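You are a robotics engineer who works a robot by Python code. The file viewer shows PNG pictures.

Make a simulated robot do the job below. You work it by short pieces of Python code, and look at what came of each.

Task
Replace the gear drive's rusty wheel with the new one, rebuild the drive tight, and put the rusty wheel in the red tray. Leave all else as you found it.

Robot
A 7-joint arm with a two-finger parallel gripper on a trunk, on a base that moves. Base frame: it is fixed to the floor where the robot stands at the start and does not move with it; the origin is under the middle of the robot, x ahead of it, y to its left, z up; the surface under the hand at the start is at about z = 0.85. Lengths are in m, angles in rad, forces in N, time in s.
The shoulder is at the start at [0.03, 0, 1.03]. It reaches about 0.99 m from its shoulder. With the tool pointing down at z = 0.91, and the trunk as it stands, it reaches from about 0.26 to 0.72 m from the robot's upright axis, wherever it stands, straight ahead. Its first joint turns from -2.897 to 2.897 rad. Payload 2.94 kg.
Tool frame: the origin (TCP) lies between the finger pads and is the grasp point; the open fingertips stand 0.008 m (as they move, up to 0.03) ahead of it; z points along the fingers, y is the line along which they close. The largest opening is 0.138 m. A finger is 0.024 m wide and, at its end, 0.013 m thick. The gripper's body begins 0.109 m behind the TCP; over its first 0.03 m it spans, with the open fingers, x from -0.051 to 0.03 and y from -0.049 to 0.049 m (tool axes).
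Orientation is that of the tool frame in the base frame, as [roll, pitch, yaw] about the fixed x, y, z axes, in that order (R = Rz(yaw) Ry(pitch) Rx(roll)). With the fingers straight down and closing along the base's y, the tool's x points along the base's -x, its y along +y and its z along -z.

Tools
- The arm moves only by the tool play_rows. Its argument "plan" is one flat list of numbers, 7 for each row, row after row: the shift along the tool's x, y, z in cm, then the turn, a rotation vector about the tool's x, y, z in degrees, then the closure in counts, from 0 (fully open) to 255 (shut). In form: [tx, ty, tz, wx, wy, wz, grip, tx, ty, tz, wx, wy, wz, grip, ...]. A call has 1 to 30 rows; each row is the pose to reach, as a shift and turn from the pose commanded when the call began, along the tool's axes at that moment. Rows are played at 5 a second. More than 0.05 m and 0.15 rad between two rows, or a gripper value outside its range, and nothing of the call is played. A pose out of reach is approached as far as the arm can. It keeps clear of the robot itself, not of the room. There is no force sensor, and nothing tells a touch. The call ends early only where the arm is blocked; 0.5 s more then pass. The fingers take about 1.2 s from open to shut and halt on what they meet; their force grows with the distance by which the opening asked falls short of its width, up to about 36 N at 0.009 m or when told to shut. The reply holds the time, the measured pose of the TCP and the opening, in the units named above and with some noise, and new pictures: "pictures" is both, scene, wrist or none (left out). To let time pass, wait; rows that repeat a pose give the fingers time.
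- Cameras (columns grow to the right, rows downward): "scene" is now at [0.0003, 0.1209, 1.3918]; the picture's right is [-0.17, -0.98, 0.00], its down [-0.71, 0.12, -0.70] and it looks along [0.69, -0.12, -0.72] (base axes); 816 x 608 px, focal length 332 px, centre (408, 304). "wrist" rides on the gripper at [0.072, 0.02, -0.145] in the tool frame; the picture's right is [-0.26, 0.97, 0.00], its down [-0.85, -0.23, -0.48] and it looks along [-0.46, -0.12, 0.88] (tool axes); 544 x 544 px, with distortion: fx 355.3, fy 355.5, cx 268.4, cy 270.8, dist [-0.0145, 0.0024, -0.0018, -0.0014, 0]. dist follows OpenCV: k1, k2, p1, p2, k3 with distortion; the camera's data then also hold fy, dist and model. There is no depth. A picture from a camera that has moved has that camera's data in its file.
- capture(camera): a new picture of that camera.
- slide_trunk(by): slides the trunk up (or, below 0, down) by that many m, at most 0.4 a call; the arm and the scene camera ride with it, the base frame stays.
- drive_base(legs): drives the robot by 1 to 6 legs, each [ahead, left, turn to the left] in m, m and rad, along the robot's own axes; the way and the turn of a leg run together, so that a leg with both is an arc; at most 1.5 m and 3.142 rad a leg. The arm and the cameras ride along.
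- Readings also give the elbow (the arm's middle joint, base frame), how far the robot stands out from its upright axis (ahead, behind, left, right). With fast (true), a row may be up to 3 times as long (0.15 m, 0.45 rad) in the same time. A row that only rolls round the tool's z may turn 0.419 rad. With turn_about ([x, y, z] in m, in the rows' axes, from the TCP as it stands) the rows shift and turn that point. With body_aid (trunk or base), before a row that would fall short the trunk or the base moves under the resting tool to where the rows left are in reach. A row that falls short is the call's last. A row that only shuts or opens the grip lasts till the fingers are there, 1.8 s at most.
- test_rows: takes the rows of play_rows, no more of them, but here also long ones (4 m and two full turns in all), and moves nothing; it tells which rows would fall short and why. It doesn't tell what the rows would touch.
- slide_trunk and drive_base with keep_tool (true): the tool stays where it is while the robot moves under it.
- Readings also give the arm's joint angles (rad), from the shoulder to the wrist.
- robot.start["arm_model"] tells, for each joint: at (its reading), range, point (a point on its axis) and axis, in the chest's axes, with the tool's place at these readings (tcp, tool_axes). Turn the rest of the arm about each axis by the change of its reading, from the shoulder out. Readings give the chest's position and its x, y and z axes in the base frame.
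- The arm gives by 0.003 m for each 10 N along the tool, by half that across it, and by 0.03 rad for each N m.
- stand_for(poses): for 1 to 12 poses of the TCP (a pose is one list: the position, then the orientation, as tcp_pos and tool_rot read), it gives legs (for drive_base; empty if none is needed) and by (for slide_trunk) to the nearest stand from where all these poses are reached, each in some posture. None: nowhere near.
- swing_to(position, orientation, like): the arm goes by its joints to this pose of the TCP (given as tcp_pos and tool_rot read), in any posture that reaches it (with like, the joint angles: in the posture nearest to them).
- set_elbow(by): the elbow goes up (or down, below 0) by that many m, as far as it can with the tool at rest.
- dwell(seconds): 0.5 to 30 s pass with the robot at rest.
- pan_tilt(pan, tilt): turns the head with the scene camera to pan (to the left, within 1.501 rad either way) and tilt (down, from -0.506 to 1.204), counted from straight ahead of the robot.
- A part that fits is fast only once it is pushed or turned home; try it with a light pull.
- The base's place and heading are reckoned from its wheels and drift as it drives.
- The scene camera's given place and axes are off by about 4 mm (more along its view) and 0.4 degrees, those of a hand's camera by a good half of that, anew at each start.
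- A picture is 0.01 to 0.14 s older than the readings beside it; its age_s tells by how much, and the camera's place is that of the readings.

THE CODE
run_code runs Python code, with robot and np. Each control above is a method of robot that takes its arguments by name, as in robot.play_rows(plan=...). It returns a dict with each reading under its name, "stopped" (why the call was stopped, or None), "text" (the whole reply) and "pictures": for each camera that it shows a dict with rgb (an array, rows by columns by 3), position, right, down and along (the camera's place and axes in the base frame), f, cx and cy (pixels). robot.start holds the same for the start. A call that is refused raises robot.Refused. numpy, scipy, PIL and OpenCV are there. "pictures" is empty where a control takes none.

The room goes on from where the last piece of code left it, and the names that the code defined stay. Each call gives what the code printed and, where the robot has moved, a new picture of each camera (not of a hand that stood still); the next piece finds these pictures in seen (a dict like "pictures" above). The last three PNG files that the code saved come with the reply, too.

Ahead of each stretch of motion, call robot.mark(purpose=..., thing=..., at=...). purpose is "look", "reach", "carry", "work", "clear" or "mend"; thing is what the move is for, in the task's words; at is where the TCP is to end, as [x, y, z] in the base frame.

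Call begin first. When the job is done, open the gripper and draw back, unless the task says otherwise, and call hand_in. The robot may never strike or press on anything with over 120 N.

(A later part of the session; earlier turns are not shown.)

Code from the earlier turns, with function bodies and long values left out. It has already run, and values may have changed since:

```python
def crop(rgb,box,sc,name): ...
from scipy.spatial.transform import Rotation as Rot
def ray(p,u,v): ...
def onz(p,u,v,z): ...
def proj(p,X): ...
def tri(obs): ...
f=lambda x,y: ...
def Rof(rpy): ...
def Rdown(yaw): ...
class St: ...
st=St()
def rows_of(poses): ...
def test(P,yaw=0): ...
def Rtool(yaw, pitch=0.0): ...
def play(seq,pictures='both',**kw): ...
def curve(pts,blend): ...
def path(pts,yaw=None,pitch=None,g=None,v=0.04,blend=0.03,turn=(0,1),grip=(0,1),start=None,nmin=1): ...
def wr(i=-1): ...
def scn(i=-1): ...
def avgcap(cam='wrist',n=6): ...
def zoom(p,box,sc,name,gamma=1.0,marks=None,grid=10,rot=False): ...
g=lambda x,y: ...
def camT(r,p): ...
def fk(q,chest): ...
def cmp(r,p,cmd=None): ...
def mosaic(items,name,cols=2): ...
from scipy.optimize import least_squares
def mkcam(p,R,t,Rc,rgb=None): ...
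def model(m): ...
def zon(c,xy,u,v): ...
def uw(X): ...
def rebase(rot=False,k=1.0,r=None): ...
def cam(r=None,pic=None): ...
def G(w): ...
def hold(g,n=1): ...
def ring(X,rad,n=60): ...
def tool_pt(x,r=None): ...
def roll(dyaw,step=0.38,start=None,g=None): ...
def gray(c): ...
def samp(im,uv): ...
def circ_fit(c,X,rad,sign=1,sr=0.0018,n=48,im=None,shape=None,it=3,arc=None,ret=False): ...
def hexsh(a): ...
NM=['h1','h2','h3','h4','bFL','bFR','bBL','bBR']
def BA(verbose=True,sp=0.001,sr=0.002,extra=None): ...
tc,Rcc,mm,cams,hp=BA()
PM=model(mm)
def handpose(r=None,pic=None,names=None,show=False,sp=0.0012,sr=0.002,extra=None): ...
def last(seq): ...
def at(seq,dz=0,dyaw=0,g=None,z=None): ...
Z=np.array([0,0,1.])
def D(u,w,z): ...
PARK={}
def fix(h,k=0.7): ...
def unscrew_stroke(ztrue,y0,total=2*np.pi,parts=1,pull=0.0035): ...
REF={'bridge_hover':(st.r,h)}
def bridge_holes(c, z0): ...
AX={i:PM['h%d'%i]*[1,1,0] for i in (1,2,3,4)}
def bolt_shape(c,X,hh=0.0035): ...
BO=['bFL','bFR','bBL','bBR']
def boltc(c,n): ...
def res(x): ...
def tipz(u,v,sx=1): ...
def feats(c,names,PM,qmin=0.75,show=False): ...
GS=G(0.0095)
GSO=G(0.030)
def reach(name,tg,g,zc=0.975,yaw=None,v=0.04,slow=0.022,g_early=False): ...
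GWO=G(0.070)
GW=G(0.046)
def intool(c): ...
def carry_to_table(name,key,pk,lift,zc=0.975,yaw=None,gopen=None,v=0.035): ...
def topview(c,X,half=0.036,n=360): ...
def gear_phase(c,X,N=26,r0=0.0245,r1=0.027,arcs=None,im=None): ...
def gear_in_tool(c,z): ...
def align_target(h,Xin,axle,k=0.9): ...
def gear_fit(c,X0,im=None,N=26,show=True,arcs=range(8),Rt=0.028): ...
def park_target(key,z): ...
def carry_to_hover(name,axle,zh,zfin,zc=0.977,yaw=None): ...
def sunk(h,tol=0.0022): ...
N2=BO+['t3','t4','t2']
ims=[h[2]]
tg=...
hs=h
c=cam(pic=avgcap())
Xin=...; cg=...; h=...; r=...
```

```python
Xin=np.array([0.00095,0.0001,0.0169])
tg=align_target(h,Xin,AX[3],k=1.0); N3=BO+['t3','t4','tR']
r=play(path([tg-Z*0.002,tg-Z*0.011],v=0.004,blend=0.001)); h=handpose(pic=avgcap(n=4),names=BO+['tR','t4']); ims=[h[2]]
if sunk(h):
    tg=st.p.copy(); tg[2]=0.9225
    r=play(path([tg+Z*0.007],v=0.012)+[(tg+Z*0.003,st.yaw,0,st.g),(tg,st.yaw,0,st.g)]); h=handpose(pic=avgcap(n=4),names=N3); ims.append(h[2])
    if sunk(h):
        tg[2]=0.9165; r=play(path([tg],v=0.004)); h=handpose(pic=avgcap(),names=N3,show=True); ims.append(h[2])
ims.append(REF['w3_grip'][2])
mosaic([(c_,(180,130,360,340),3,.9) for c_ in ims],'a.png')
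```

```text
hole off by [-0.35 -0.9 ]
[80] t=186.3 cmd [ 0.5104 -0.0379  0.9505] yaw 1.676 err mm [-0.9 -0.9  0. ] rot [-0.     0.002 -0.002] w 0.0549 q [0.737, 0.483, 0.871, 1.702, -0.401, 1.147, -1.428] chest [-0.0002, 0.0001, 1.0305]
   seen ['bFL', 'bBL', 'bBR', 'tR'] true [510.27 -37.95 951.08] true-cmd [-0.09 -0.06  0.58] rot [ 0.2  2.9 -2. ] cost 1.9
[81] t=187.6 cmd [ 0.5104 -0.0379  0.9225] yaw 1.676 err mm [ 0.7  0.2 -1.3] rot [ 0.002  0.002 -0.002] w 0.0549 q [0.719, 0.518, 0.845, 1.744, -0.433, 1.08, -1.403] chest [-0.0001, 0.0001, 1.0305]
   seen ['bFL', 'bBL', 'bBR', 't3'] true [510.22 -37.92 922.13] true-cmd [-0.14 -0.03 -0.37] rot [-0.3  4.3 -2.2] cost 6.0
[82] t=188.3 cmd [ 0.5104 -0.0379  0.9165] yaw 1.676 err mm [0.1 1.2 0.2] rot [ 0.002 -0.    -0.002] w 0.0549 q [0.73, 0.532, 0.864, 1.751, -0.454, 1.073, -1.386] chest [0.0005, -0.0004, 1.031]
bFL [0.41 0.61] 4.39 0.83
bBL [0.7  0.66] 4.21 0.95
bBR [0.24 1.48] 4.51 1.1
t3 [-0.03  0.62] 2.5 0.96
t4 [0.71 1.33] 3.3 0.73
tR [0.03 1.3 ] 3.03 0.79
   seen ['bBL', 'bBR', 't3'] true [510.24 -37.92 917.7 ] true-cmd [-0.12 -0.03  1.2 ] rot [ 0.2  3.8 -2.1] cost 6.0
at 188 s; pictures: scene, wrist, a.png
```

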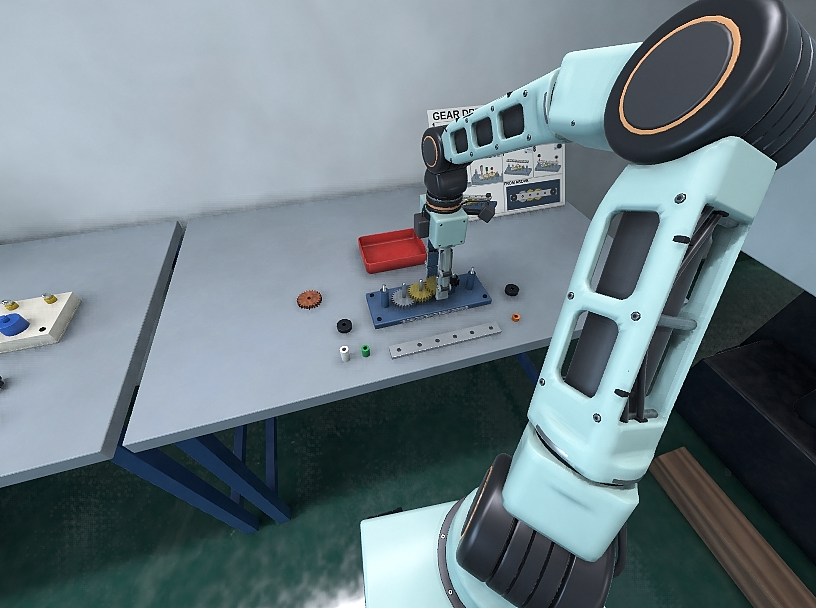

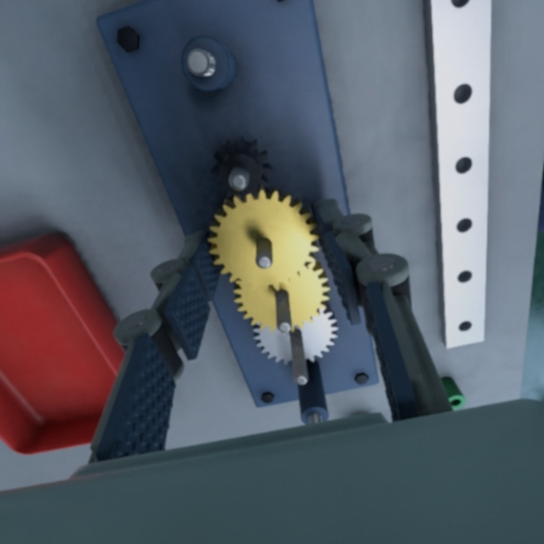

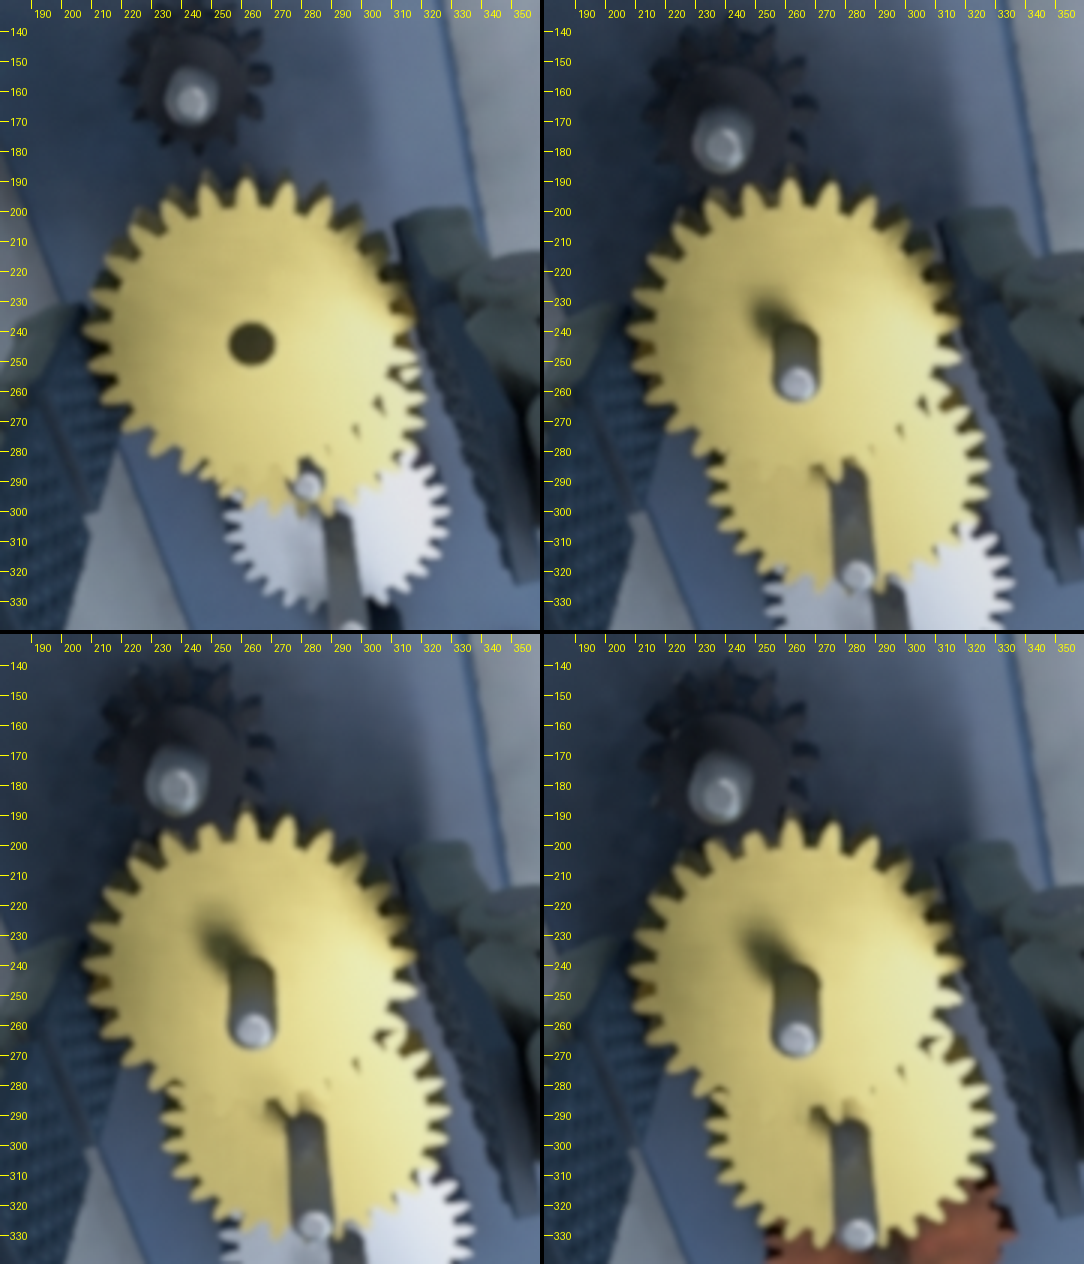

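```python
robot.mark(purpose='clear',thing='upper yellow wheel',at=list(map(float,st.p+Z*0.03)))
r=play(at([],g=GWO)); h=handpose(pic=avgcap(),names=N3); REF['w3_seated']=(r,h); hs=h
def hole_in_tool(c,z,r0=0.004):
    X,rad,q=circ_fit(intool(c),[0,0,z],r0,1,sr=0.0025,it=4); print('   in tool',np.round(X*1e3,2),round(rad*1e3,2),q); return X
def pick_parked(name,key,z,gopen,gclose,shift,wr_,zc=0.975,yaw=None):
    P=PARK[key]; r=reach(name,P['p']+shift,gopen,zc=zc,yaw=yaw)
    c=cam(pic=avgcap()); X=hole_in_tool(c,z); Xh=hole_in_tool(P['held'],z)
    d=st.R.apply((X-Xh)*[1,1,0]); d[2]=0; assert np.linalg.norm(d)<0.004
    seq=[]
    if np.linalg.norm(d)>0.0006: seq=[(st.p+0.8*d,st.yaw,0,0.6*gopen+0.4*gclose)]
    seq+=at(seq,g=gclose); r=play(seq); assert wr_[0]<r['gripper_width']<wr_[1]
    cg=cam(pic=avgcap()); return cg,hole_in_tool(cg,z)
SH1=np.array([0.00066,0.00036,-0.0005])
cg,Xin=pick_parked('white spacer','white spacer',0.0127,GSO,GS,SH1,(0.014,0.0175))
r=carry_to_hover('white spacer, onto the first axle',AX[1],0.9675,0.922,zc=0.987)
h=handpose(pic=avgcap(),names=BO+['t2','t3','t4'],show=True); Xin=hole_in_tool(h[2],0.0127)
mosaic([(hs[2],(180,120,360,400),3,.8),(cg,(180,120,360,400),3,.8),(h[2],(180,120,360,400),3,.8,[proj(h[2],PM[n]) for n in ['t1','t2','t3','tL','bFL','bBL']])],'a.png',cols=3)
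```

```text
[83] t=188.8 cmd [ 0.5104 -0.0379  0.9165] yaw 1.676 err mm [ 0.1 -0.7 -1.1] rot [ 0.002 -0.    -0.002] w 0.0706 q [0.731, 0.534, 0.862, 1.752, -0.456, 1.072, -1.384] chest [0.0007, -0.0004, 1.0309]
   seen ['bBL', 'bBR', 't3'] true [510.19 -38.05 916.56] true-cmd [-0.17 -0.15  0.06] rot [ 1.   4.2 -2.5] cost 5.6
[84] t=192.0 cmd [0.3827 0.1733 0.8936] yaw 1.676 err mm [ 0.4 -0.2 -0. ] rot [0.001 0.003 0.003] w 0.0306 q [0.405, 0.353, 0.995, 2.091, -0.38, 0.888, -0.873] chest [0.0, -0.0001, 1.0289]
   in tool [ 0.17  0.3  12.7 ] 4.01 1.0
   in tool [-0.17 -0.18 12.7 ] 4.05 1.0
[85] t=192.7 cmd [0.3827 0.1733 0.8936] yaw 1.676 err mm [ 0.3 -0.2 -0. ] rot [0.001 0.003 0.003] w 0.0161 q [0.405, 0.353, 0.993, 2.091, -0.38, 0.888, -0.873] chest [-0.0001, -0.0001, 1.0289]
   in tool [-0.03 -0.05 12.7 ] 4.04 1.0
[86] t=195.2 cmd [0.5021 0.0366 0.9675] yaw 1.676 err mm [ 0.5 -0.4 -0.8] rot [0.001 0.003 0.003] w 0.0161 q [0.637, 0.457, 0.935, 1.707, -0.393, 1.18, -1.278] chest [-0.0001, -0.0001, 1.029]
bFL [-0.62 -1.29] 4.11 0.77
bBL [2.05 0.48] 5.3 0.6
t2 [-0.44 -0.51] 2.35 0.85
t3 [-0.43 -0.36] 2.48 0.83
   seen [] true [502.6  36.2 966.7] true-cmd [ 0.54 -0.4  -0.8 ] rot [0.7 2.7 2.6] cost 0.0
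   in tool [-0.02 -0.04 12.7 ] 4.06 0.8541666666666666
at 195 s; pictures: scene, wrist, a.png
```

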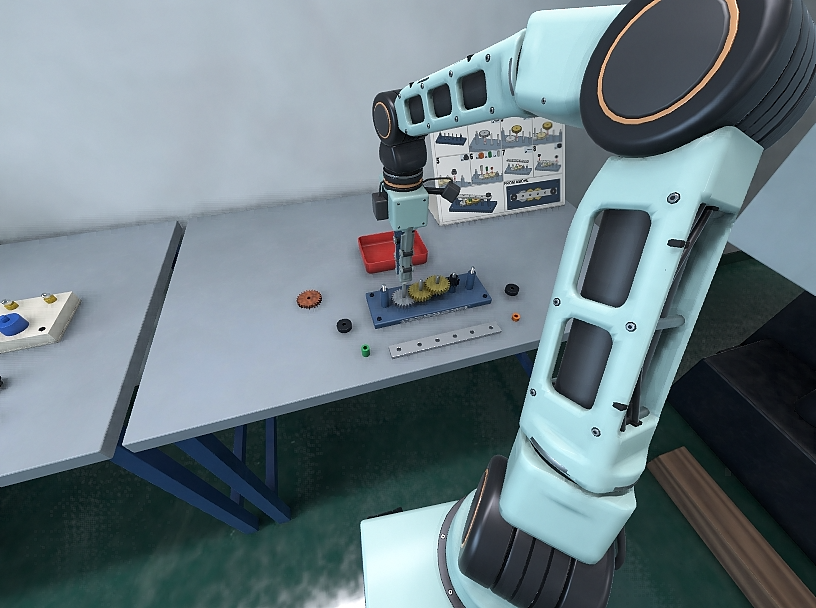

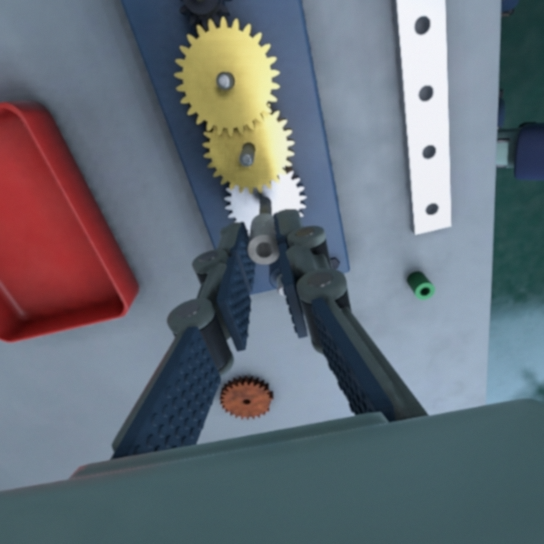

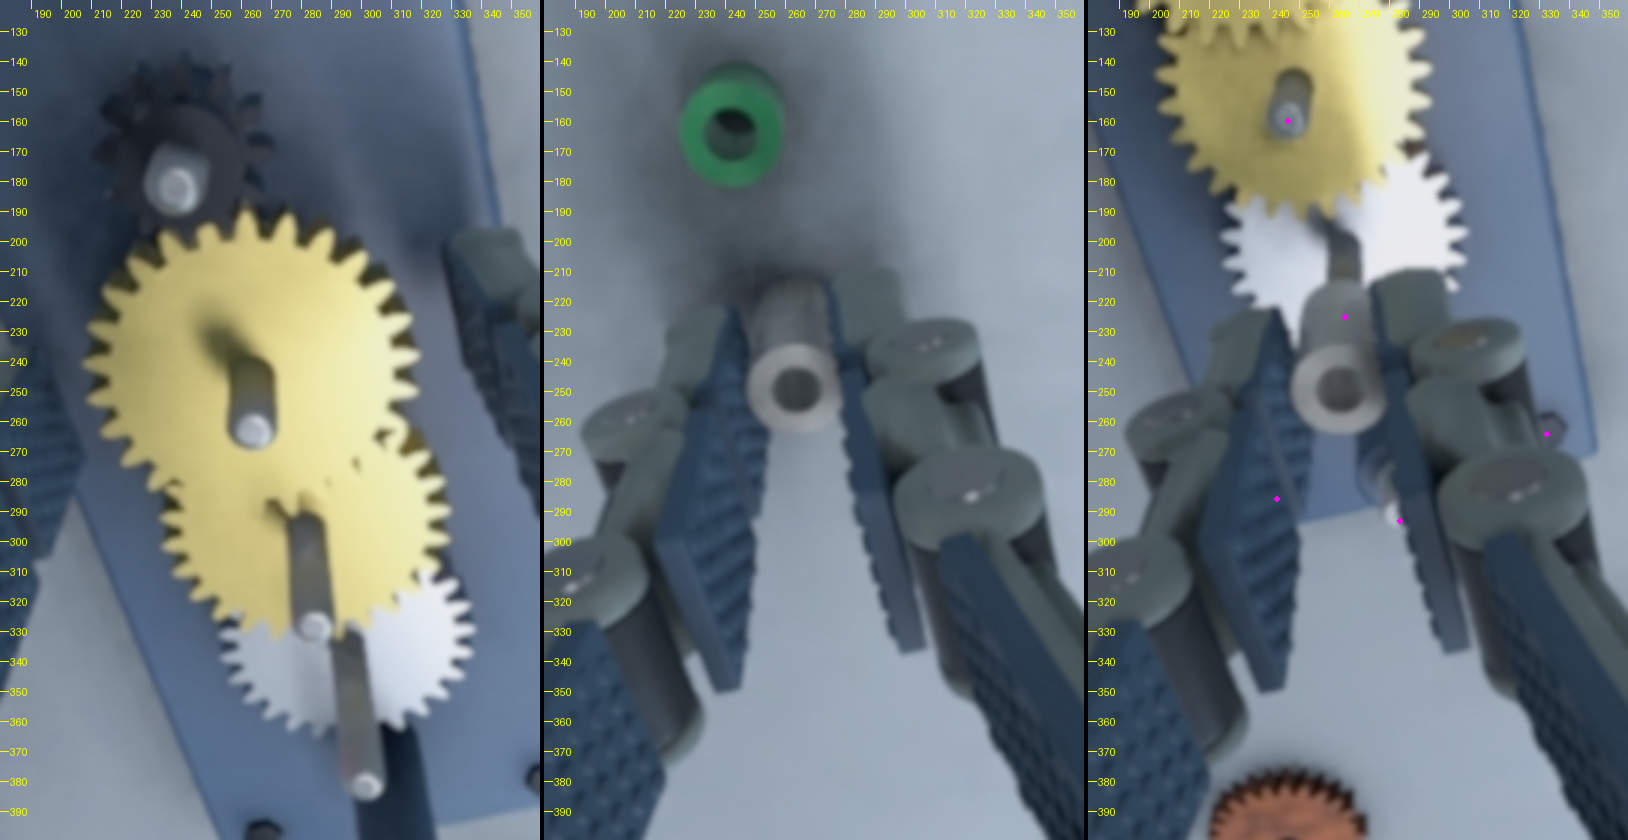

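```python
def handpose(r=None,pic=None,names=None,show=False,sp=0.0012,sr=0.002,extra=None,qmin=0.83):
    r=r or st.r; c=cam(r,pic); ob=feats(c,names or NM,PM,qmin=qmin,show=show)+(extra or [])
    p0=np.array(r['tcp_pos']);R0=Rof(r['tool_rot'])
    def res(x):
        cc=mkcam(p0+x[:3],Rot.from_rotvec(x[3:])*R0,tc,Rcc);o=list(x/np.array([sp]*3+[sr]*3))
        for n,u,v in ob: o+=list((proj(cc,PM[n]-([0.0002,0,0] if n[0]=='t' else 0*Z))[0]-[u,v])/(0.15 if n[0]=='h' else 0.3))
        return np.array(o)
    sol=least_squares(res,np.zeros(6),x_scale=1e-3,loss='soft_l1',f_scale=2); x=sol.x
    p=p0+x[:3];R=Rot.from_rotvec(x[3:])*R0
    print('   seen',[o[0] for o in ob],'true',np.round(p*1e3,2),'true-cmd',np.round((p-st.p)*1e3,2),'rot',np.round((R*st.R.inv()).as_rotvec()*1e3,1),'cost %.1f'%sol.cost)
    return p,R,mkcam(p,R,tc,Rcc,c['rgb'])
h=handpose(pic=h[2],names=['t2','t3','t4'])
def insert(h,Xin,axle,zfin,names,enter=0.0105):
    tg=align_target(h,Xin,axle,k=1.0)
    r=play(path([tg-Z*0.002,tg-Z*enter],v=0.004,blend=0.001)); h=handpose(pic=avgcap(n=4),names=names); ims=[h[2]]
    if not sunk(h): return False,h,ims
    tg=st.p.copy(); tg[2]=zfin
    r=play(path([tg+Z*0.003],v=0.012)+[(tg,st.yaw,0,st.g)]); h=handpose(pic=avgcap(),names=names); ims.append(h[2])
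    return sunk(h),h,ims
ok,h,ims=insert(h,np.array([0,0,0.044]),AX[1],0.922,['t1','t2','t3','t4','bBL']); print(ok)
mosaic([(c_,(200,170,340,320),3.5,.9) for c_ in ims+[REF['white_grip'][2]]],'a.png',cols=3)
```

```text
seen ['t2', 't3'] true [502.79  36.59 967.15] true-cmd [ 0.74 -0.01 -0.35] rot [0.7 2.7 2.6] cost 0.2
   hole off by [0.62 0.02]
[87] t=196.3 cmd [0.5014 0.0366 0.957 ] yaw 1.676 err mm [ 1.8 -0.2  0.4] rot [0.001 0.003 0.003] w 0.0161 q [0.634, 0.466, 0.927, 1.726, -0.401, 1.154, -1.269] chest [-0.0001, -0.0001, 1.029]
   seen ['t2'] true [502.25  36.71 957.38] true-cmd [0.82 0.13 0.38] rot [0.8 2.8 2.6] cost 0.3
[88] t=197.6 cmd [0.5014 0.0366 0.922 ] yaw 1.676 err mm [-1.1  0.1 -1.4] rot [0.001 0.001 0.003] w 0.0161 q [0.607, 0.506, 0.892, 1.778, -0.443, 1.07, -1.237] chest [-0.0002, -0.0001, 1.029]
   seen ['t2'] true [502.    37.   920.83] true-cmd [ 0.56  0.43 -1.17] rot [0.9 0.7 2.8] cost 1.0
True
at 198 s; pictures: scene, wrist, a.png
```

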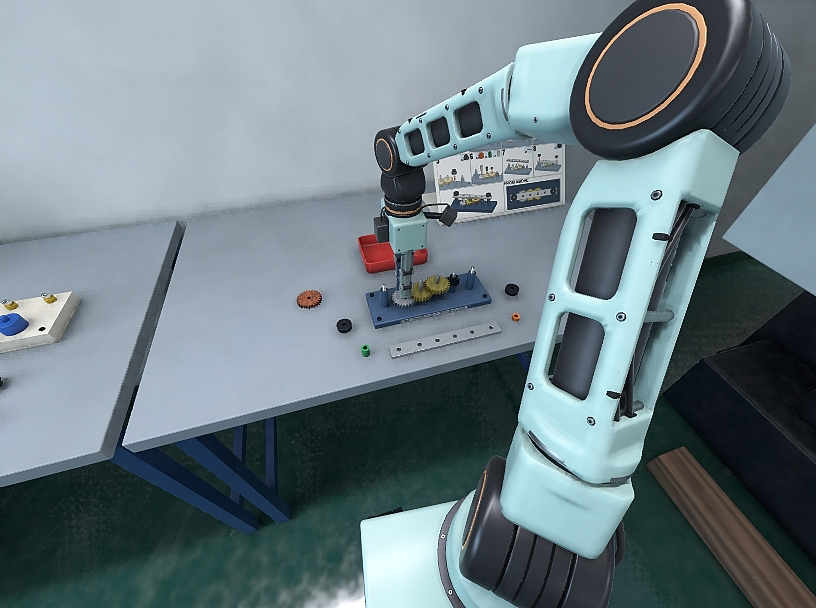

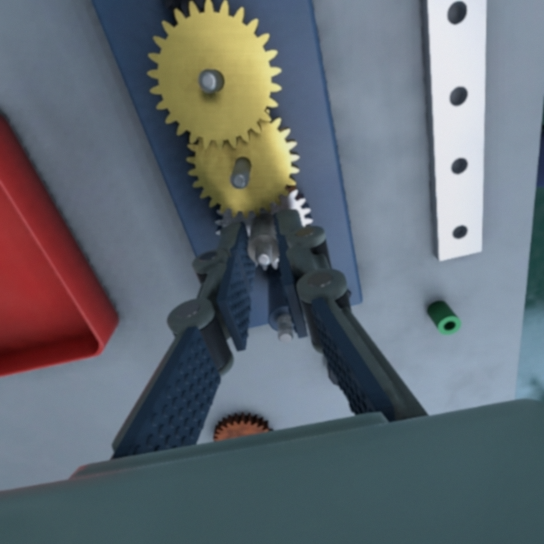

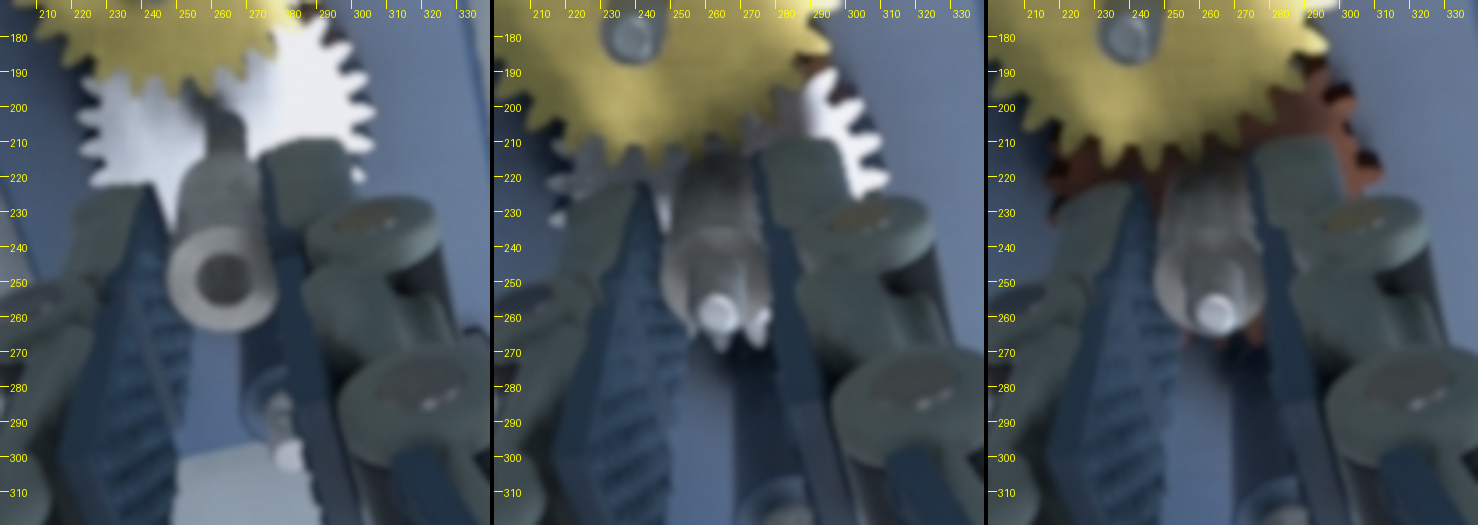

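```python
robot.mark(purpose='clear',thing='white spacer',at=list(map(float,st.p+Z*0.03)))
r=play(at([],g=GSO),pictures='none')
cg,Xin=pick_parked('green spacer','green spacer',0.0224,GSO,GS,SH1,(0.014,0.0175))
r=carry_to_hover('green spacer, onto the second axle',AX[2],0.966,0.9318,zc=0.985)
h=handpose(pic=avgcap(),names=BO+['t3','t4'],show=True); Xin=hole_in_tool(h[2],0.0224); h0=h
ok,h,ims=insert(h,np.r_[Xin[:2],0.0424],AX[2],0.9318,['t2','t3','t4','bBL']); print(ok)
mosaic([(c_,(200,170,340,320),3.5,.9) for c_ in [h0[2]]+ims+[REF['green_grip'][2]]],'a.png',cols=2)
```

```text
[89] t=198.2 cmd [0.5014 0.0366 0.922 ] yaw 1.676 err mm [-1.2  0.  -1.6] rot [0.001 0.003 0.003] w 0.0301 q [0.607, 0.506, 0.892, 1.778, -0.443, 1.072, -1.237] chest [-0.0001, -0.0001, 1.029]
[90] t=200.8 cmd [0.3869 0.1335 0.8917] yaw 1.676 err mm [-0.7  0.1  0.2] rot [0.001 0.003 0.003] w 0.0301 q [0.527, 0.316, 1.002, 2.133, -0.349, 0.866, -0.997] chest [-0.0001, -0.0001, 1.0292]
   in tool [-0.18 -0.1  22.4 ] 3.97 1.0
   in tool [-0.62 -0.03 22.4 ] 4.0 1.0
[91] t=201.9 cmd [0.3869 0.1335 0.8917] yaw 1.676 err mm [-0.8  0.2  0.1] rot [0.001 0.003 0.003] w 0.0159 q [0.527, 0.316, 1.002, 2.133, -0.349, 0.866, -0.997] chest [-0.0001, -0.0001, 1.0292]
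   in tool [-0.04  0.03 22.4 ] 3.97 1.0
[92] t=204.5 cmd [ 0.506  -0.0011  0.966 ] yaw 1.676 err mm [ 0.2 -0.1 -1.6] rot [0.001 0.003 0.003] w 0.0159 q [0.707, 0.459, 0.923, 1.705, -0.393, 1.175, -1.358] chest [-0.0009, 0.0006, 1.0305]
bFL [-1.73 -2.86] 4.78 0.5
bBL [ 0.5  -1.53] 4.19 0.79
t3 [ 0.38 -0.56] 2.38 0.9
t4 [ 0.3  -0.13] 2.4 0.85
   seen ['t3', 't4'] true [505.54  -0.98 965.72] true-cmd [-0.5   0.12 -0.28] rot [0.6 2.7 2.7] cost 1.1
   in tool [-0.07 -0.02 22.4 ] 3.97 0.8541666666666666
   hole off by [-0.6   0.22]
[93] t=205.6 cmd [ 0.5066 -0.0013  0.9555] yaw 1.676 err mm [ 0.4 -1.  -1.6] rot [0.001 0.003 0.003] w 0.0159 q [0.698, 0.473, 0.913, 1.719, -0.405, 1.152, -1.349] chest [-0.0009, 0.0006, 1.0305]
   seen ['t3', 'bBL'] true [506.4   -1.28 955.15] true-cmd [-0.24  0.03 -0.35] rot [1.5 2.9 3.5] cost 1.3
[94] t=206.7 cmd [ 0.5066 -0.0013  0.9318] yaw 1.676 err mm [-1.1 -0.1  0. ] rot [0.001 0.003 0.003] w 0.0159 q [0.682, 0.501, 0.89, 1.752, -0.429, 1.098, -1.33] chest [-0.001, 0.0006, 1.0305]
   seen ['t3', 'bBL'] true [506.12  -1.22 932.55] true-cmd [-0.51  0.1   0.75] rot [1.1 2.9 3.6] cost 0.6
True
at 207 s; pictures: scene, wrist, a.png
```

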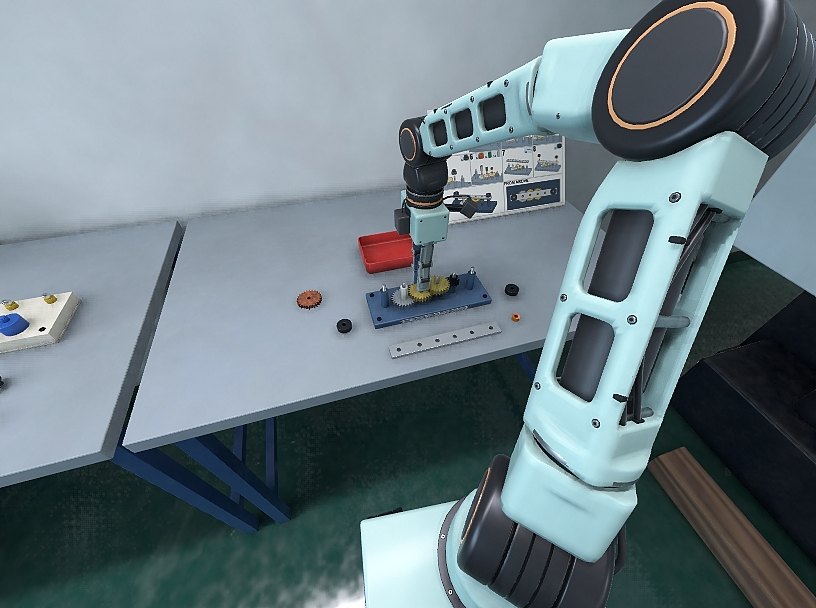

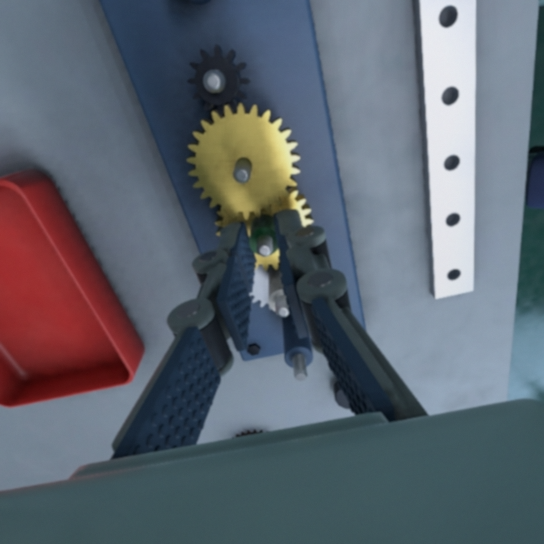

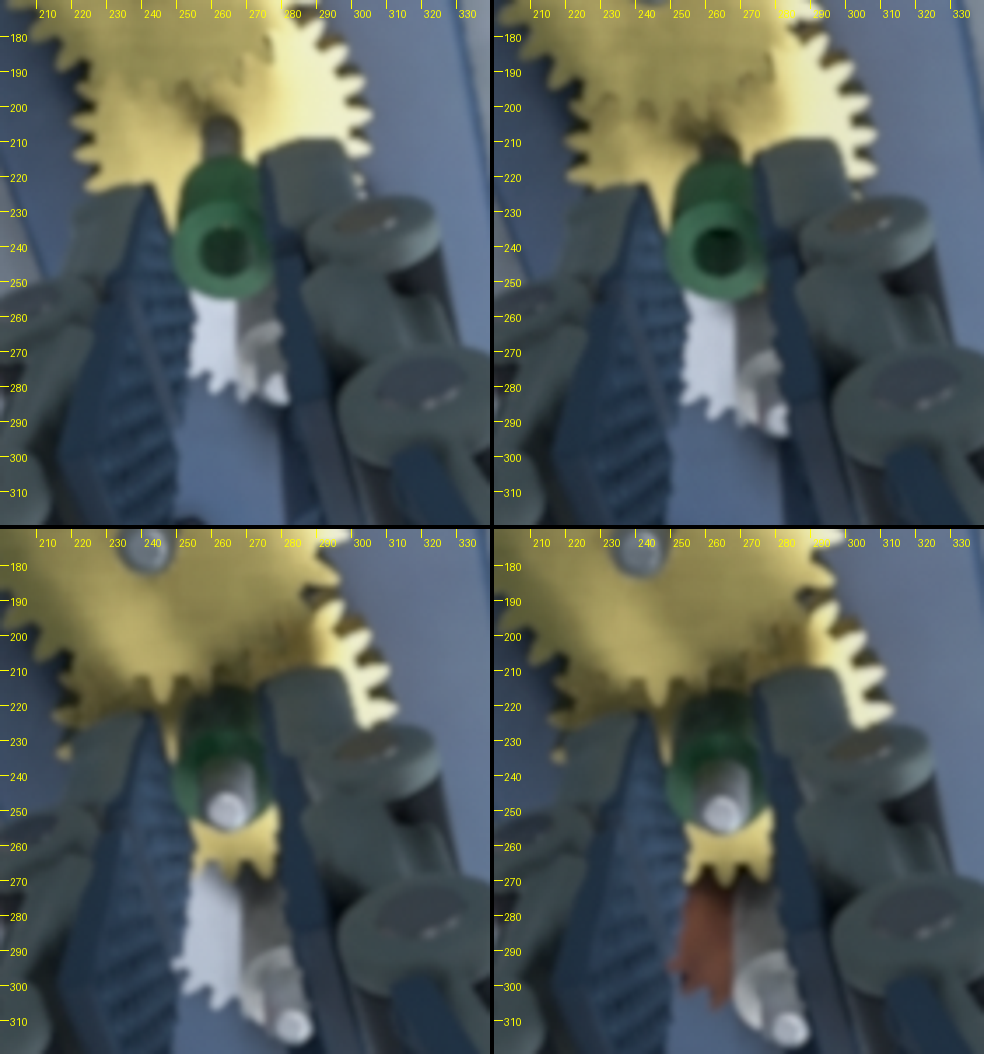

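```python
robot.mark(purpose='clear',thing='green spacer',at=list(map(float,st.p+Z*0.03)))
r=play(at([],g=GSO),pictures='none')
cg,Xin=pick_parked('orange spacer','orange spacer',0.0217,GSO,GS,SH1+[0,0,0.0003],(0.014,0.0175))
r=carry_to_hover('orange spacer, onto the third axle',AX[3],0.955,0.9315,zc=0.977)
h=handpose(pic=avgcap(),names=BO+['t4','tR'],show=True); Xin=hole_in_tool(h[2],0.0217); h0=h
ok,h,ims=insert(h,np.r_[Xin[:2],0.031],AX[3],0.9315,['t3','t4','tR','bBL','bBR']); print(ok)
mosaic([(c_,(200,170,340,320),3.5,.9) for c_ in [h0[2]]+ims+[REF['orange_grip'][2]]],'a.png',cols=2)
```

```text
[95] t=207.2 cmd [ 0.5066 -0.0013  0.9318] yaw 1.676 err mm [-1.3 -0.9 -0.7] rot [0.001 0.003 0.003] w 0.0303 q [0.682, 0.501, 0.89, 1.754, -0.431, 1.094, -1.33] chest [-0.0009, 0.0006, 1.0305]
[96] t=210.2 cmd [ 0.4216 -0.1947  0.8805] yaw 1.676 err mm [-0.3 -0.4 -0.6] rot [0.001 0.003 0.005] w 0.0303 q [1.148, 0.463, 0.84, 1.955, -0.431, 0.913, -1.77] chest [-0.0009, 0.0006, 1.0304]
   in tool [ 0.93  0.09 21.7 ] 3.95 1.0
   in tool [-0.1  -0.06 21.7 ] 3.94 1.0
[97] t=211.3 cmd [ 0.4215 -0.1955  0.8805] yaw 1.676 err mm [-1.3 -0.7 -0.5] rot [ 0.001 -0.    -0.002] w 0.0162 q [1.147, 0.466, 0.836, 1.951, -0.431, 0.915, -1.765] chest [-0.0009, 0.0006, 1.0303]
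   in tool [-0.51  0.02 21.7 ] 3.95 1.0
[98] t=214.0 cmd [ 0.51   -0.0388  0.955 ] yaw 1.676 err mm [-0.6  0.6 -1.4] rot [ 0.004 -0.    -0.003] w 0.0162 q [0.761, 0.489, 0.904, 1.698, -0.41, 1.159, -1.419] chest [-0.0009, 0.0006, 1.0302]
bFL [0.93 2.2 ] 4.19 0.7
bBL [-0.65 -1.1 ] 4.23 0.87
bBR [-1.18  0.76] 4.49 1.1
t4 [-0.55  0.55] 3.31 0.65
tR [-1.07  0.53] 3.04 1.0
   seen ['bBL', 'bBR', 'tR'] true [509.96 -38.66 955.39] true-cmd [-0.05  0.13  0.39] rot [ 3.2 -0.4 -2.6] cost 1.6
   in tool [-0.59 -0.04 21.7 ] 3.95 0.5416666666666666
   hole off by [-0.06  0.82]
[99] t=215.0 cmd [ 0.5101 -0.0396  0.9445] yaw 1.676 err mm [ 0.  -0.1 -1.3] rot [ 0.004 -0.    -0.003] w 0.0162 q [0.757, 0.499, 0.894, 1.716, -0.421, 1.134, -1.412] chest [-0.0008, 0.0006, 1.0302]
   seen ['t3', 'tR', 'bBL', 'bBR'] true [509.79 -39.55 944.37] true-cmd [-0.29  0.07 -0.13] rot [ 3.9  0.4 -3.6] cost 2.5
[100] t=215.9 cmd [ 0.5101 -0.0396  0.9315] yaw 1.676 err mm [-0.5  0.7  0.6] rot [ 0.    -0.001 -0.001] w 0.0162 q [0.747, 0.513, 0.881, 1.731, -0.436, 1.107, -1.401] chest [-0.0009, 0.0006, 1.0302]
   seen ['t3', 'tR', 'bBL', 'bBR'] true [509.79 -39.37 932.31] true-cmd [-0.28  0.25  0.81] rot [ 0.8  0.9 -2.4] cost 1.5
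True
at 216 s; pictures: scene, wrist, a.png
```

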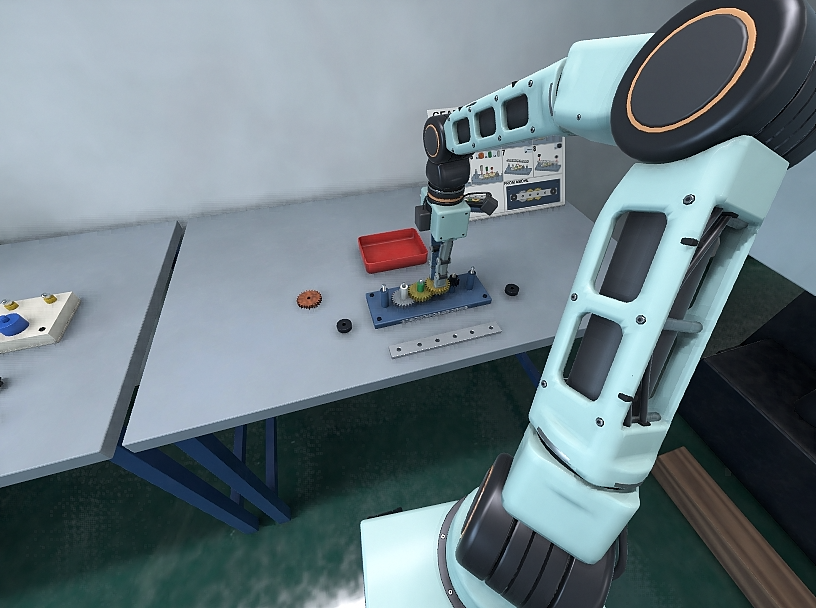

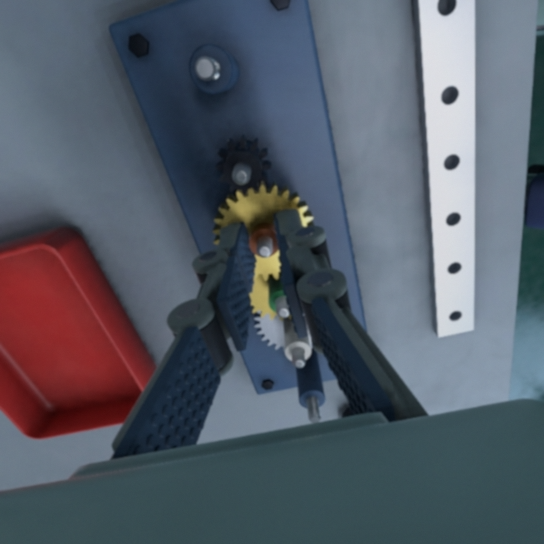

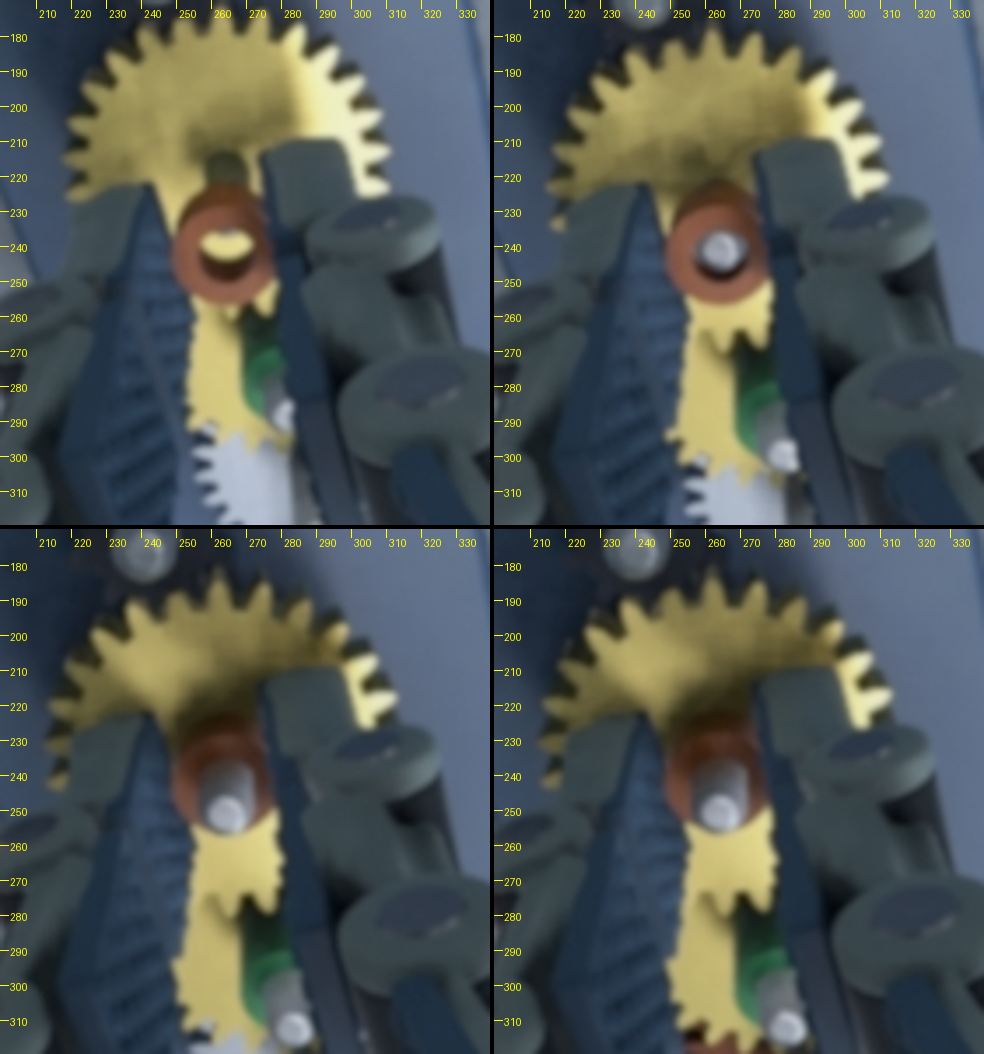

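```python
robot.mark(purpose='clear',thing='orange spacer',at=list(map(float,st.p+Z*0.03)))
r=play(at([],g=GSO),pictures='none')
tg=PARK['bridge']['p']+[0.0003,-0.0005,0.0003]
r=reach('bridge of the gear drive',tg,G(0.040))
c=cam(pic=avgcap()); B=bridge_holes(c,0.0229); print(B); print(bridge_holes(PARK['bridge']['held'],0.0229))
def bridge_fit(c):
    B=bridge_holes(c,0.0229); B=B[B[:,3]>0.8]
    ref=np.array([-57.81,-20.07,17.73,55.55]); refy=np.array([0.21,0.18,0.09,0.03]); idx=[int(np.abs(ref-b).argmin()) for b in B[:,0]]
    k=np.polyfit(ref[idx]-71,B[:,0]-71,1); dz=(1/k[0]-1)*169; dx=k[1]/k[0]
    ky=np.polyfit(ref[idx],B[:,1]-refy[idx],1)
    print('   bridge in tool: dx %.2f dy %.2f dz %.2f mm, yaw %.4f'%(dx,ky[1],dz,ky[0])); return dx/1e3,ky[1]/1e3,dz/1e3,ky[0]
bf=bridge_fit(c)
```

```text
[101] t=216.4 cmd [ 0.5101 -0.0396  0.9315] yaw 1.676 err mm [-0.5  0.7  0.6] rot [ 0.    -0.001 -0.001] w 0.0297 q [0.747, 0.513, 0.881, 1.731, -0.436, 1.107, -1.401] chest [-0.0009, 0.0006, 1.0302]
[102] t=218.8 cmd [ 0.391  -0.0328  0.8811] yaw 1.676 err mm [ 0.2  0.9 -0.9] rot [ 0.    -0.001 -0.001] w 0.0398 q [0.965, 0.274, 0.969, 2.204, -0.312, 0.803, -1.468] chest [-0.0008, 0.0005, 1.0308]
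[[-58.12   0.2    4.43   1.  ]
 [-20.26   0.16   4.47   1.  ]
 [ 17.62   0.13   4.52   1.  ]
 [ 55.47   0.11   4.56   1.  ]]
[[-57.81   0.21   4.39   1.  ]
 [-20.07   0.18   4.47   1.  ]
 [ 17.73   0.09   4.51   1.  ]
 [ 55.55   0.03   4.57   1.  ]]
   bridge in tool: dx -0.03 dy 0.02 dz -0.34 mm, yaw 0.0009
at 219 s; pictures: scene, wrist
```

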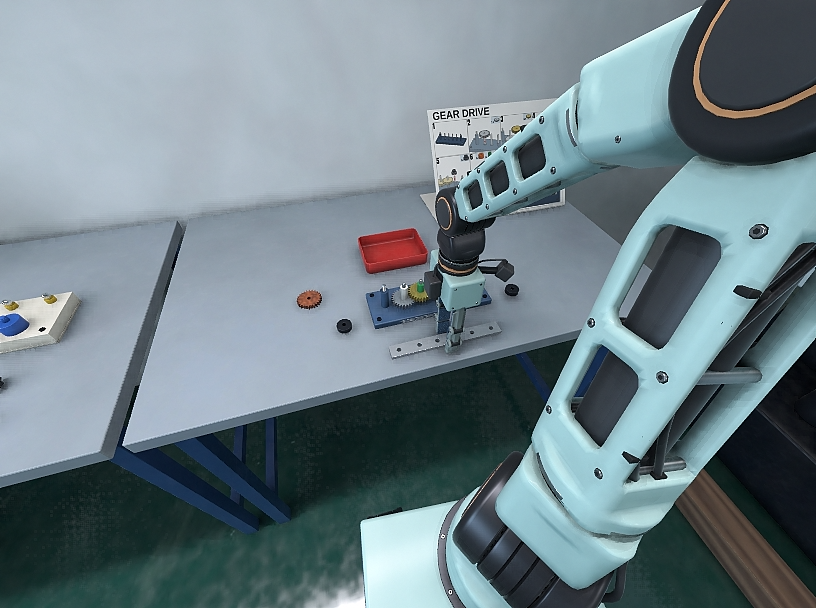

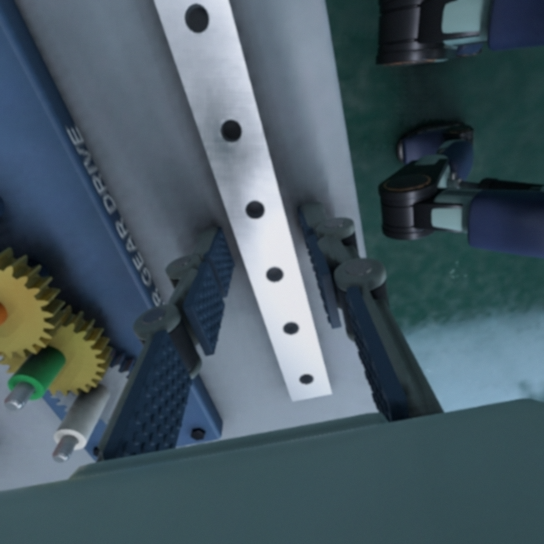

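```python
r=play(at([],g=G(0.016)),pictures='none'); assert 0.026<r['gripper_width']<0.030
TB=np.array([0.5083,-0.0212,0])
r=carry_to_hover('bridge, onto the studs and axles',TB,0.9625,0.9415,zc=0.978)
c=cam(pic=avgcap()); bf=bridge_fit(c)
h=handpose(pic=c,names=['bBL','bBR','bFR'],show=True)
hr=handpose(REF['bridge_up'][0],REF['bridge_up'][1],names=['bBL','bBR','bFR'],show=True)
mosaic([(h[2],(120,0,270,160),4,.8,[proj(h[2],ring(PM['tR'],.0031,24)),proj(h[2],ring(PM['t4'],.0025,24))]),(hr[2],(120,0,270,160),4,.8,[proj(hr[2],ring(PM['tR'],.0031,24)),proj(hr[2],ring(PM['t4'],.0025,24))]),(h[2],(230,290,380,420),4,.8),(hr[2],(230,290,380,420),4,.8)],'a.png')
```

```text
[103] t=219.6 cmd [ 0.391  -0.0328  0.8811] yaw 1.676 err mm [-0.4 -0.7  0.8] rot [ 0.    -0.003 -0.001] w 0.0279 q [0.967, 0.271, 0.97, 2.204, -0.309, 0.805, -1.47] chest [-0.001, 0.0006, 1.0308]
[104] t=221.7 cmd [ 0.5083 -0.0212  0.9625] yaw 1.676 err mm [-0.5 -1.4 -0.3] rot [ 0.    -0.001 -0.001] w 0.0279 q [0.754, 0.482, 0.942, 1.698, -0.417, 1.176, -1.377] chest [-0.0008, 0.0006, 1.0307]
   bridge in tool: dx 0.05 dy 0.16 dz 0.75 mm, yaw 0.0007
bBL [-0.36 -2.59] 4.3 0.95
bBR [-0.24 -1.33] 4.53 1.08
   seen ['bBL', 'bBR'] true [507.86 -21.15 963.27] true-cmd [-0.44  0.05  0.77] rot [ 0.9 -0.7 -1.9] cost 1.2
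bBL [ 0.5  -0.98] 5.01 0.48
bBR [1.19 0.13] 4.53 1.1
   seen ['bBR'] true [508.36 -21.45 965.48] true-cmd [ 0.06 -0.25  2.98] rot [ 3.9  1.3 -2.7] cost 0.4
at 222 s; pictures: scene, wrist, a.png
```

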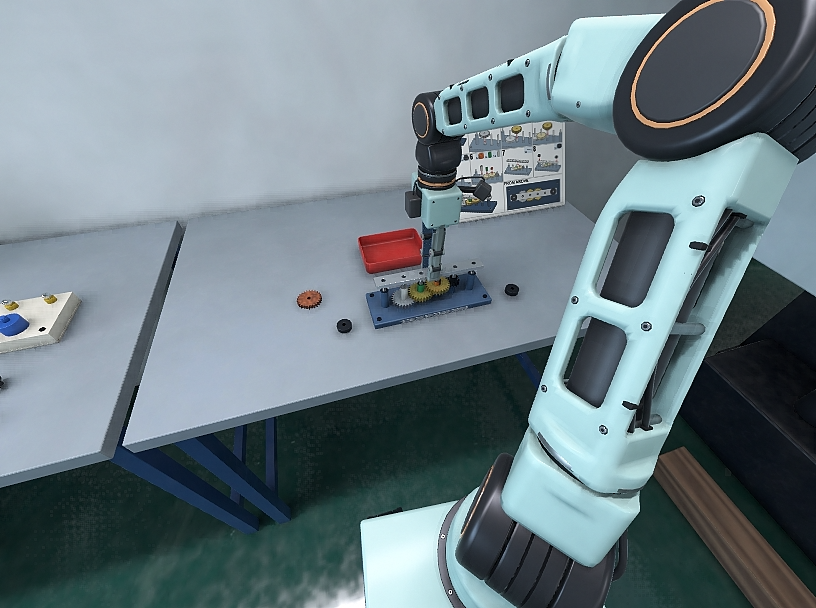

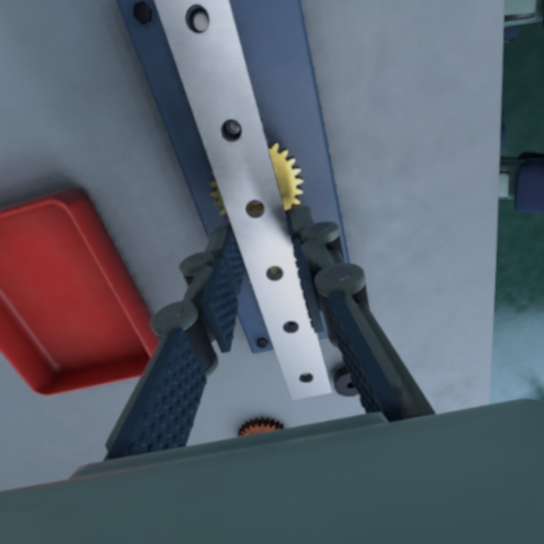

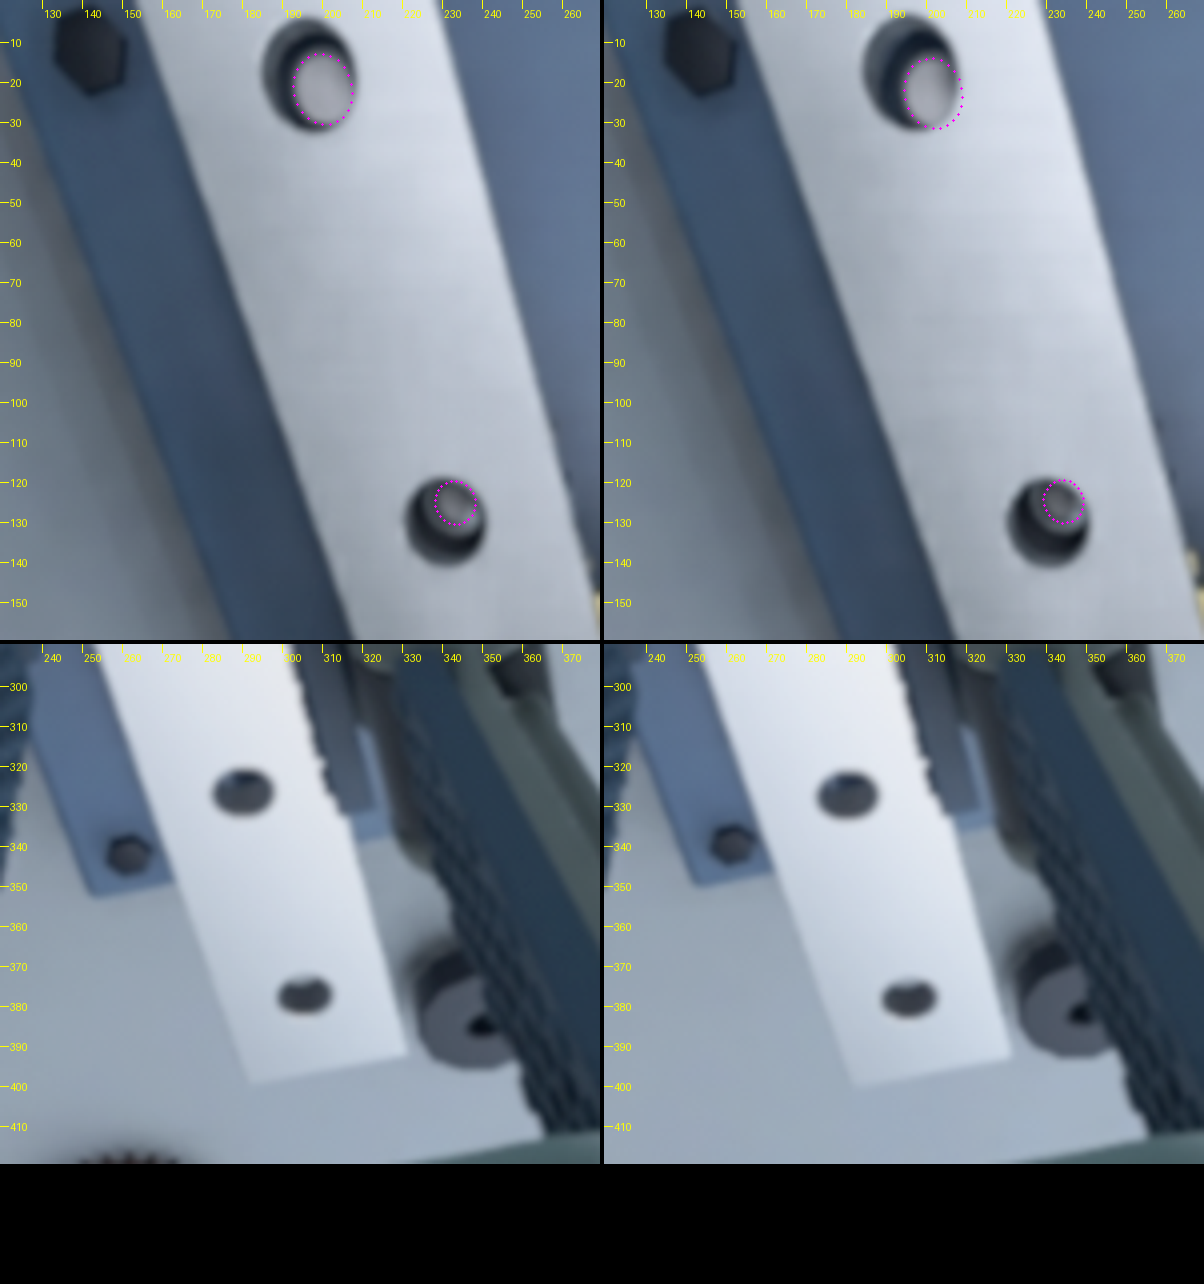

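```python
tg=st.p+[0.0005,0,0]
r=play(path([tg-Z*0.002,tg-Z*0.009],v=0.003,blend=0.001)); h=handpose(pic=avgcap(n=4),names=['bBL','bBR']); bf=bridge_fit(h[2]); ims=[h[2]]
if sunk(h) and abs(bf[2]-0.00075)<0.0008:
    tg=st.p.copy(); tg[2]=0.9412
    r=play(path([tg],v=0.004)); h=handpose(pic=avgcap(),names=['h1','h2','h3','h4','bBL'],show=True); bf=bridge_fit(h[2]); ims.append(h[2])
mosaic([(c_,(160,0,350,420),2.6,.8,None,20) for c_ in ims+[REF['bridge_grip'][1][2]]],'a.png',cols=3)
```

```text
[105] t=222.9 cmd [ 0.5088 -0.0212  0.9535] yaw 1.676 err mm [0.2 0.6 0.1] rot [ 0.    -0.001 -0.001] w 0.0279 q [0.747, 0.492, 0.932, 1.712, -0.426, 1.154, -1.368] chest [-0.0008, 0.0006, 1.0307]
   seen ['bBL'] true [508.44 -20.68 953.45] true-cmd [-0.36  0.52 -0.05] rot [-0.  -0.4 -1.2] cost 0.1
   bridge in tool: dx 0.08 dy 0.16 dz 0.71 mm, yaw 0.0011
[106] t=224.0 cmd [ 0.5088 -0.0212  0.9412] yaw 1.676 err mm [ 0.5 -0.7  1.2] rot [ 0.    -0.003 -0.001] w 0.0279 q [0.742, 0.504, 0.922, 1.728, -0.438, 1.129, -1.363] chest [-0.0011, 0.0006, 1.0308]
h1 [ 1.07 -0.79] 4.51 0.9
h2 [ 1.  -0.7] 4.57 0.94
h3 [ 1.02 -0.67] 4.61 1.0
h4 [ 1.03 -0.62] 4.64 1.0
bBL [ 0.97 -0.72] 4.26 0.87
   seen ['h1', 'h2', 'h3', 'h4', 'bBL'] true [508.26 -21.3  942.62] true-cmd [-0.54 -0.1   1.42] rot [ 0.2 -2.6 -1.4] cost 0.7
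   bridge in tool: dx -0.01 dy 0.16 dz 0.61 mm, yaw 0.0005
at 224 s; pictures: scene, wrist, a.png
```

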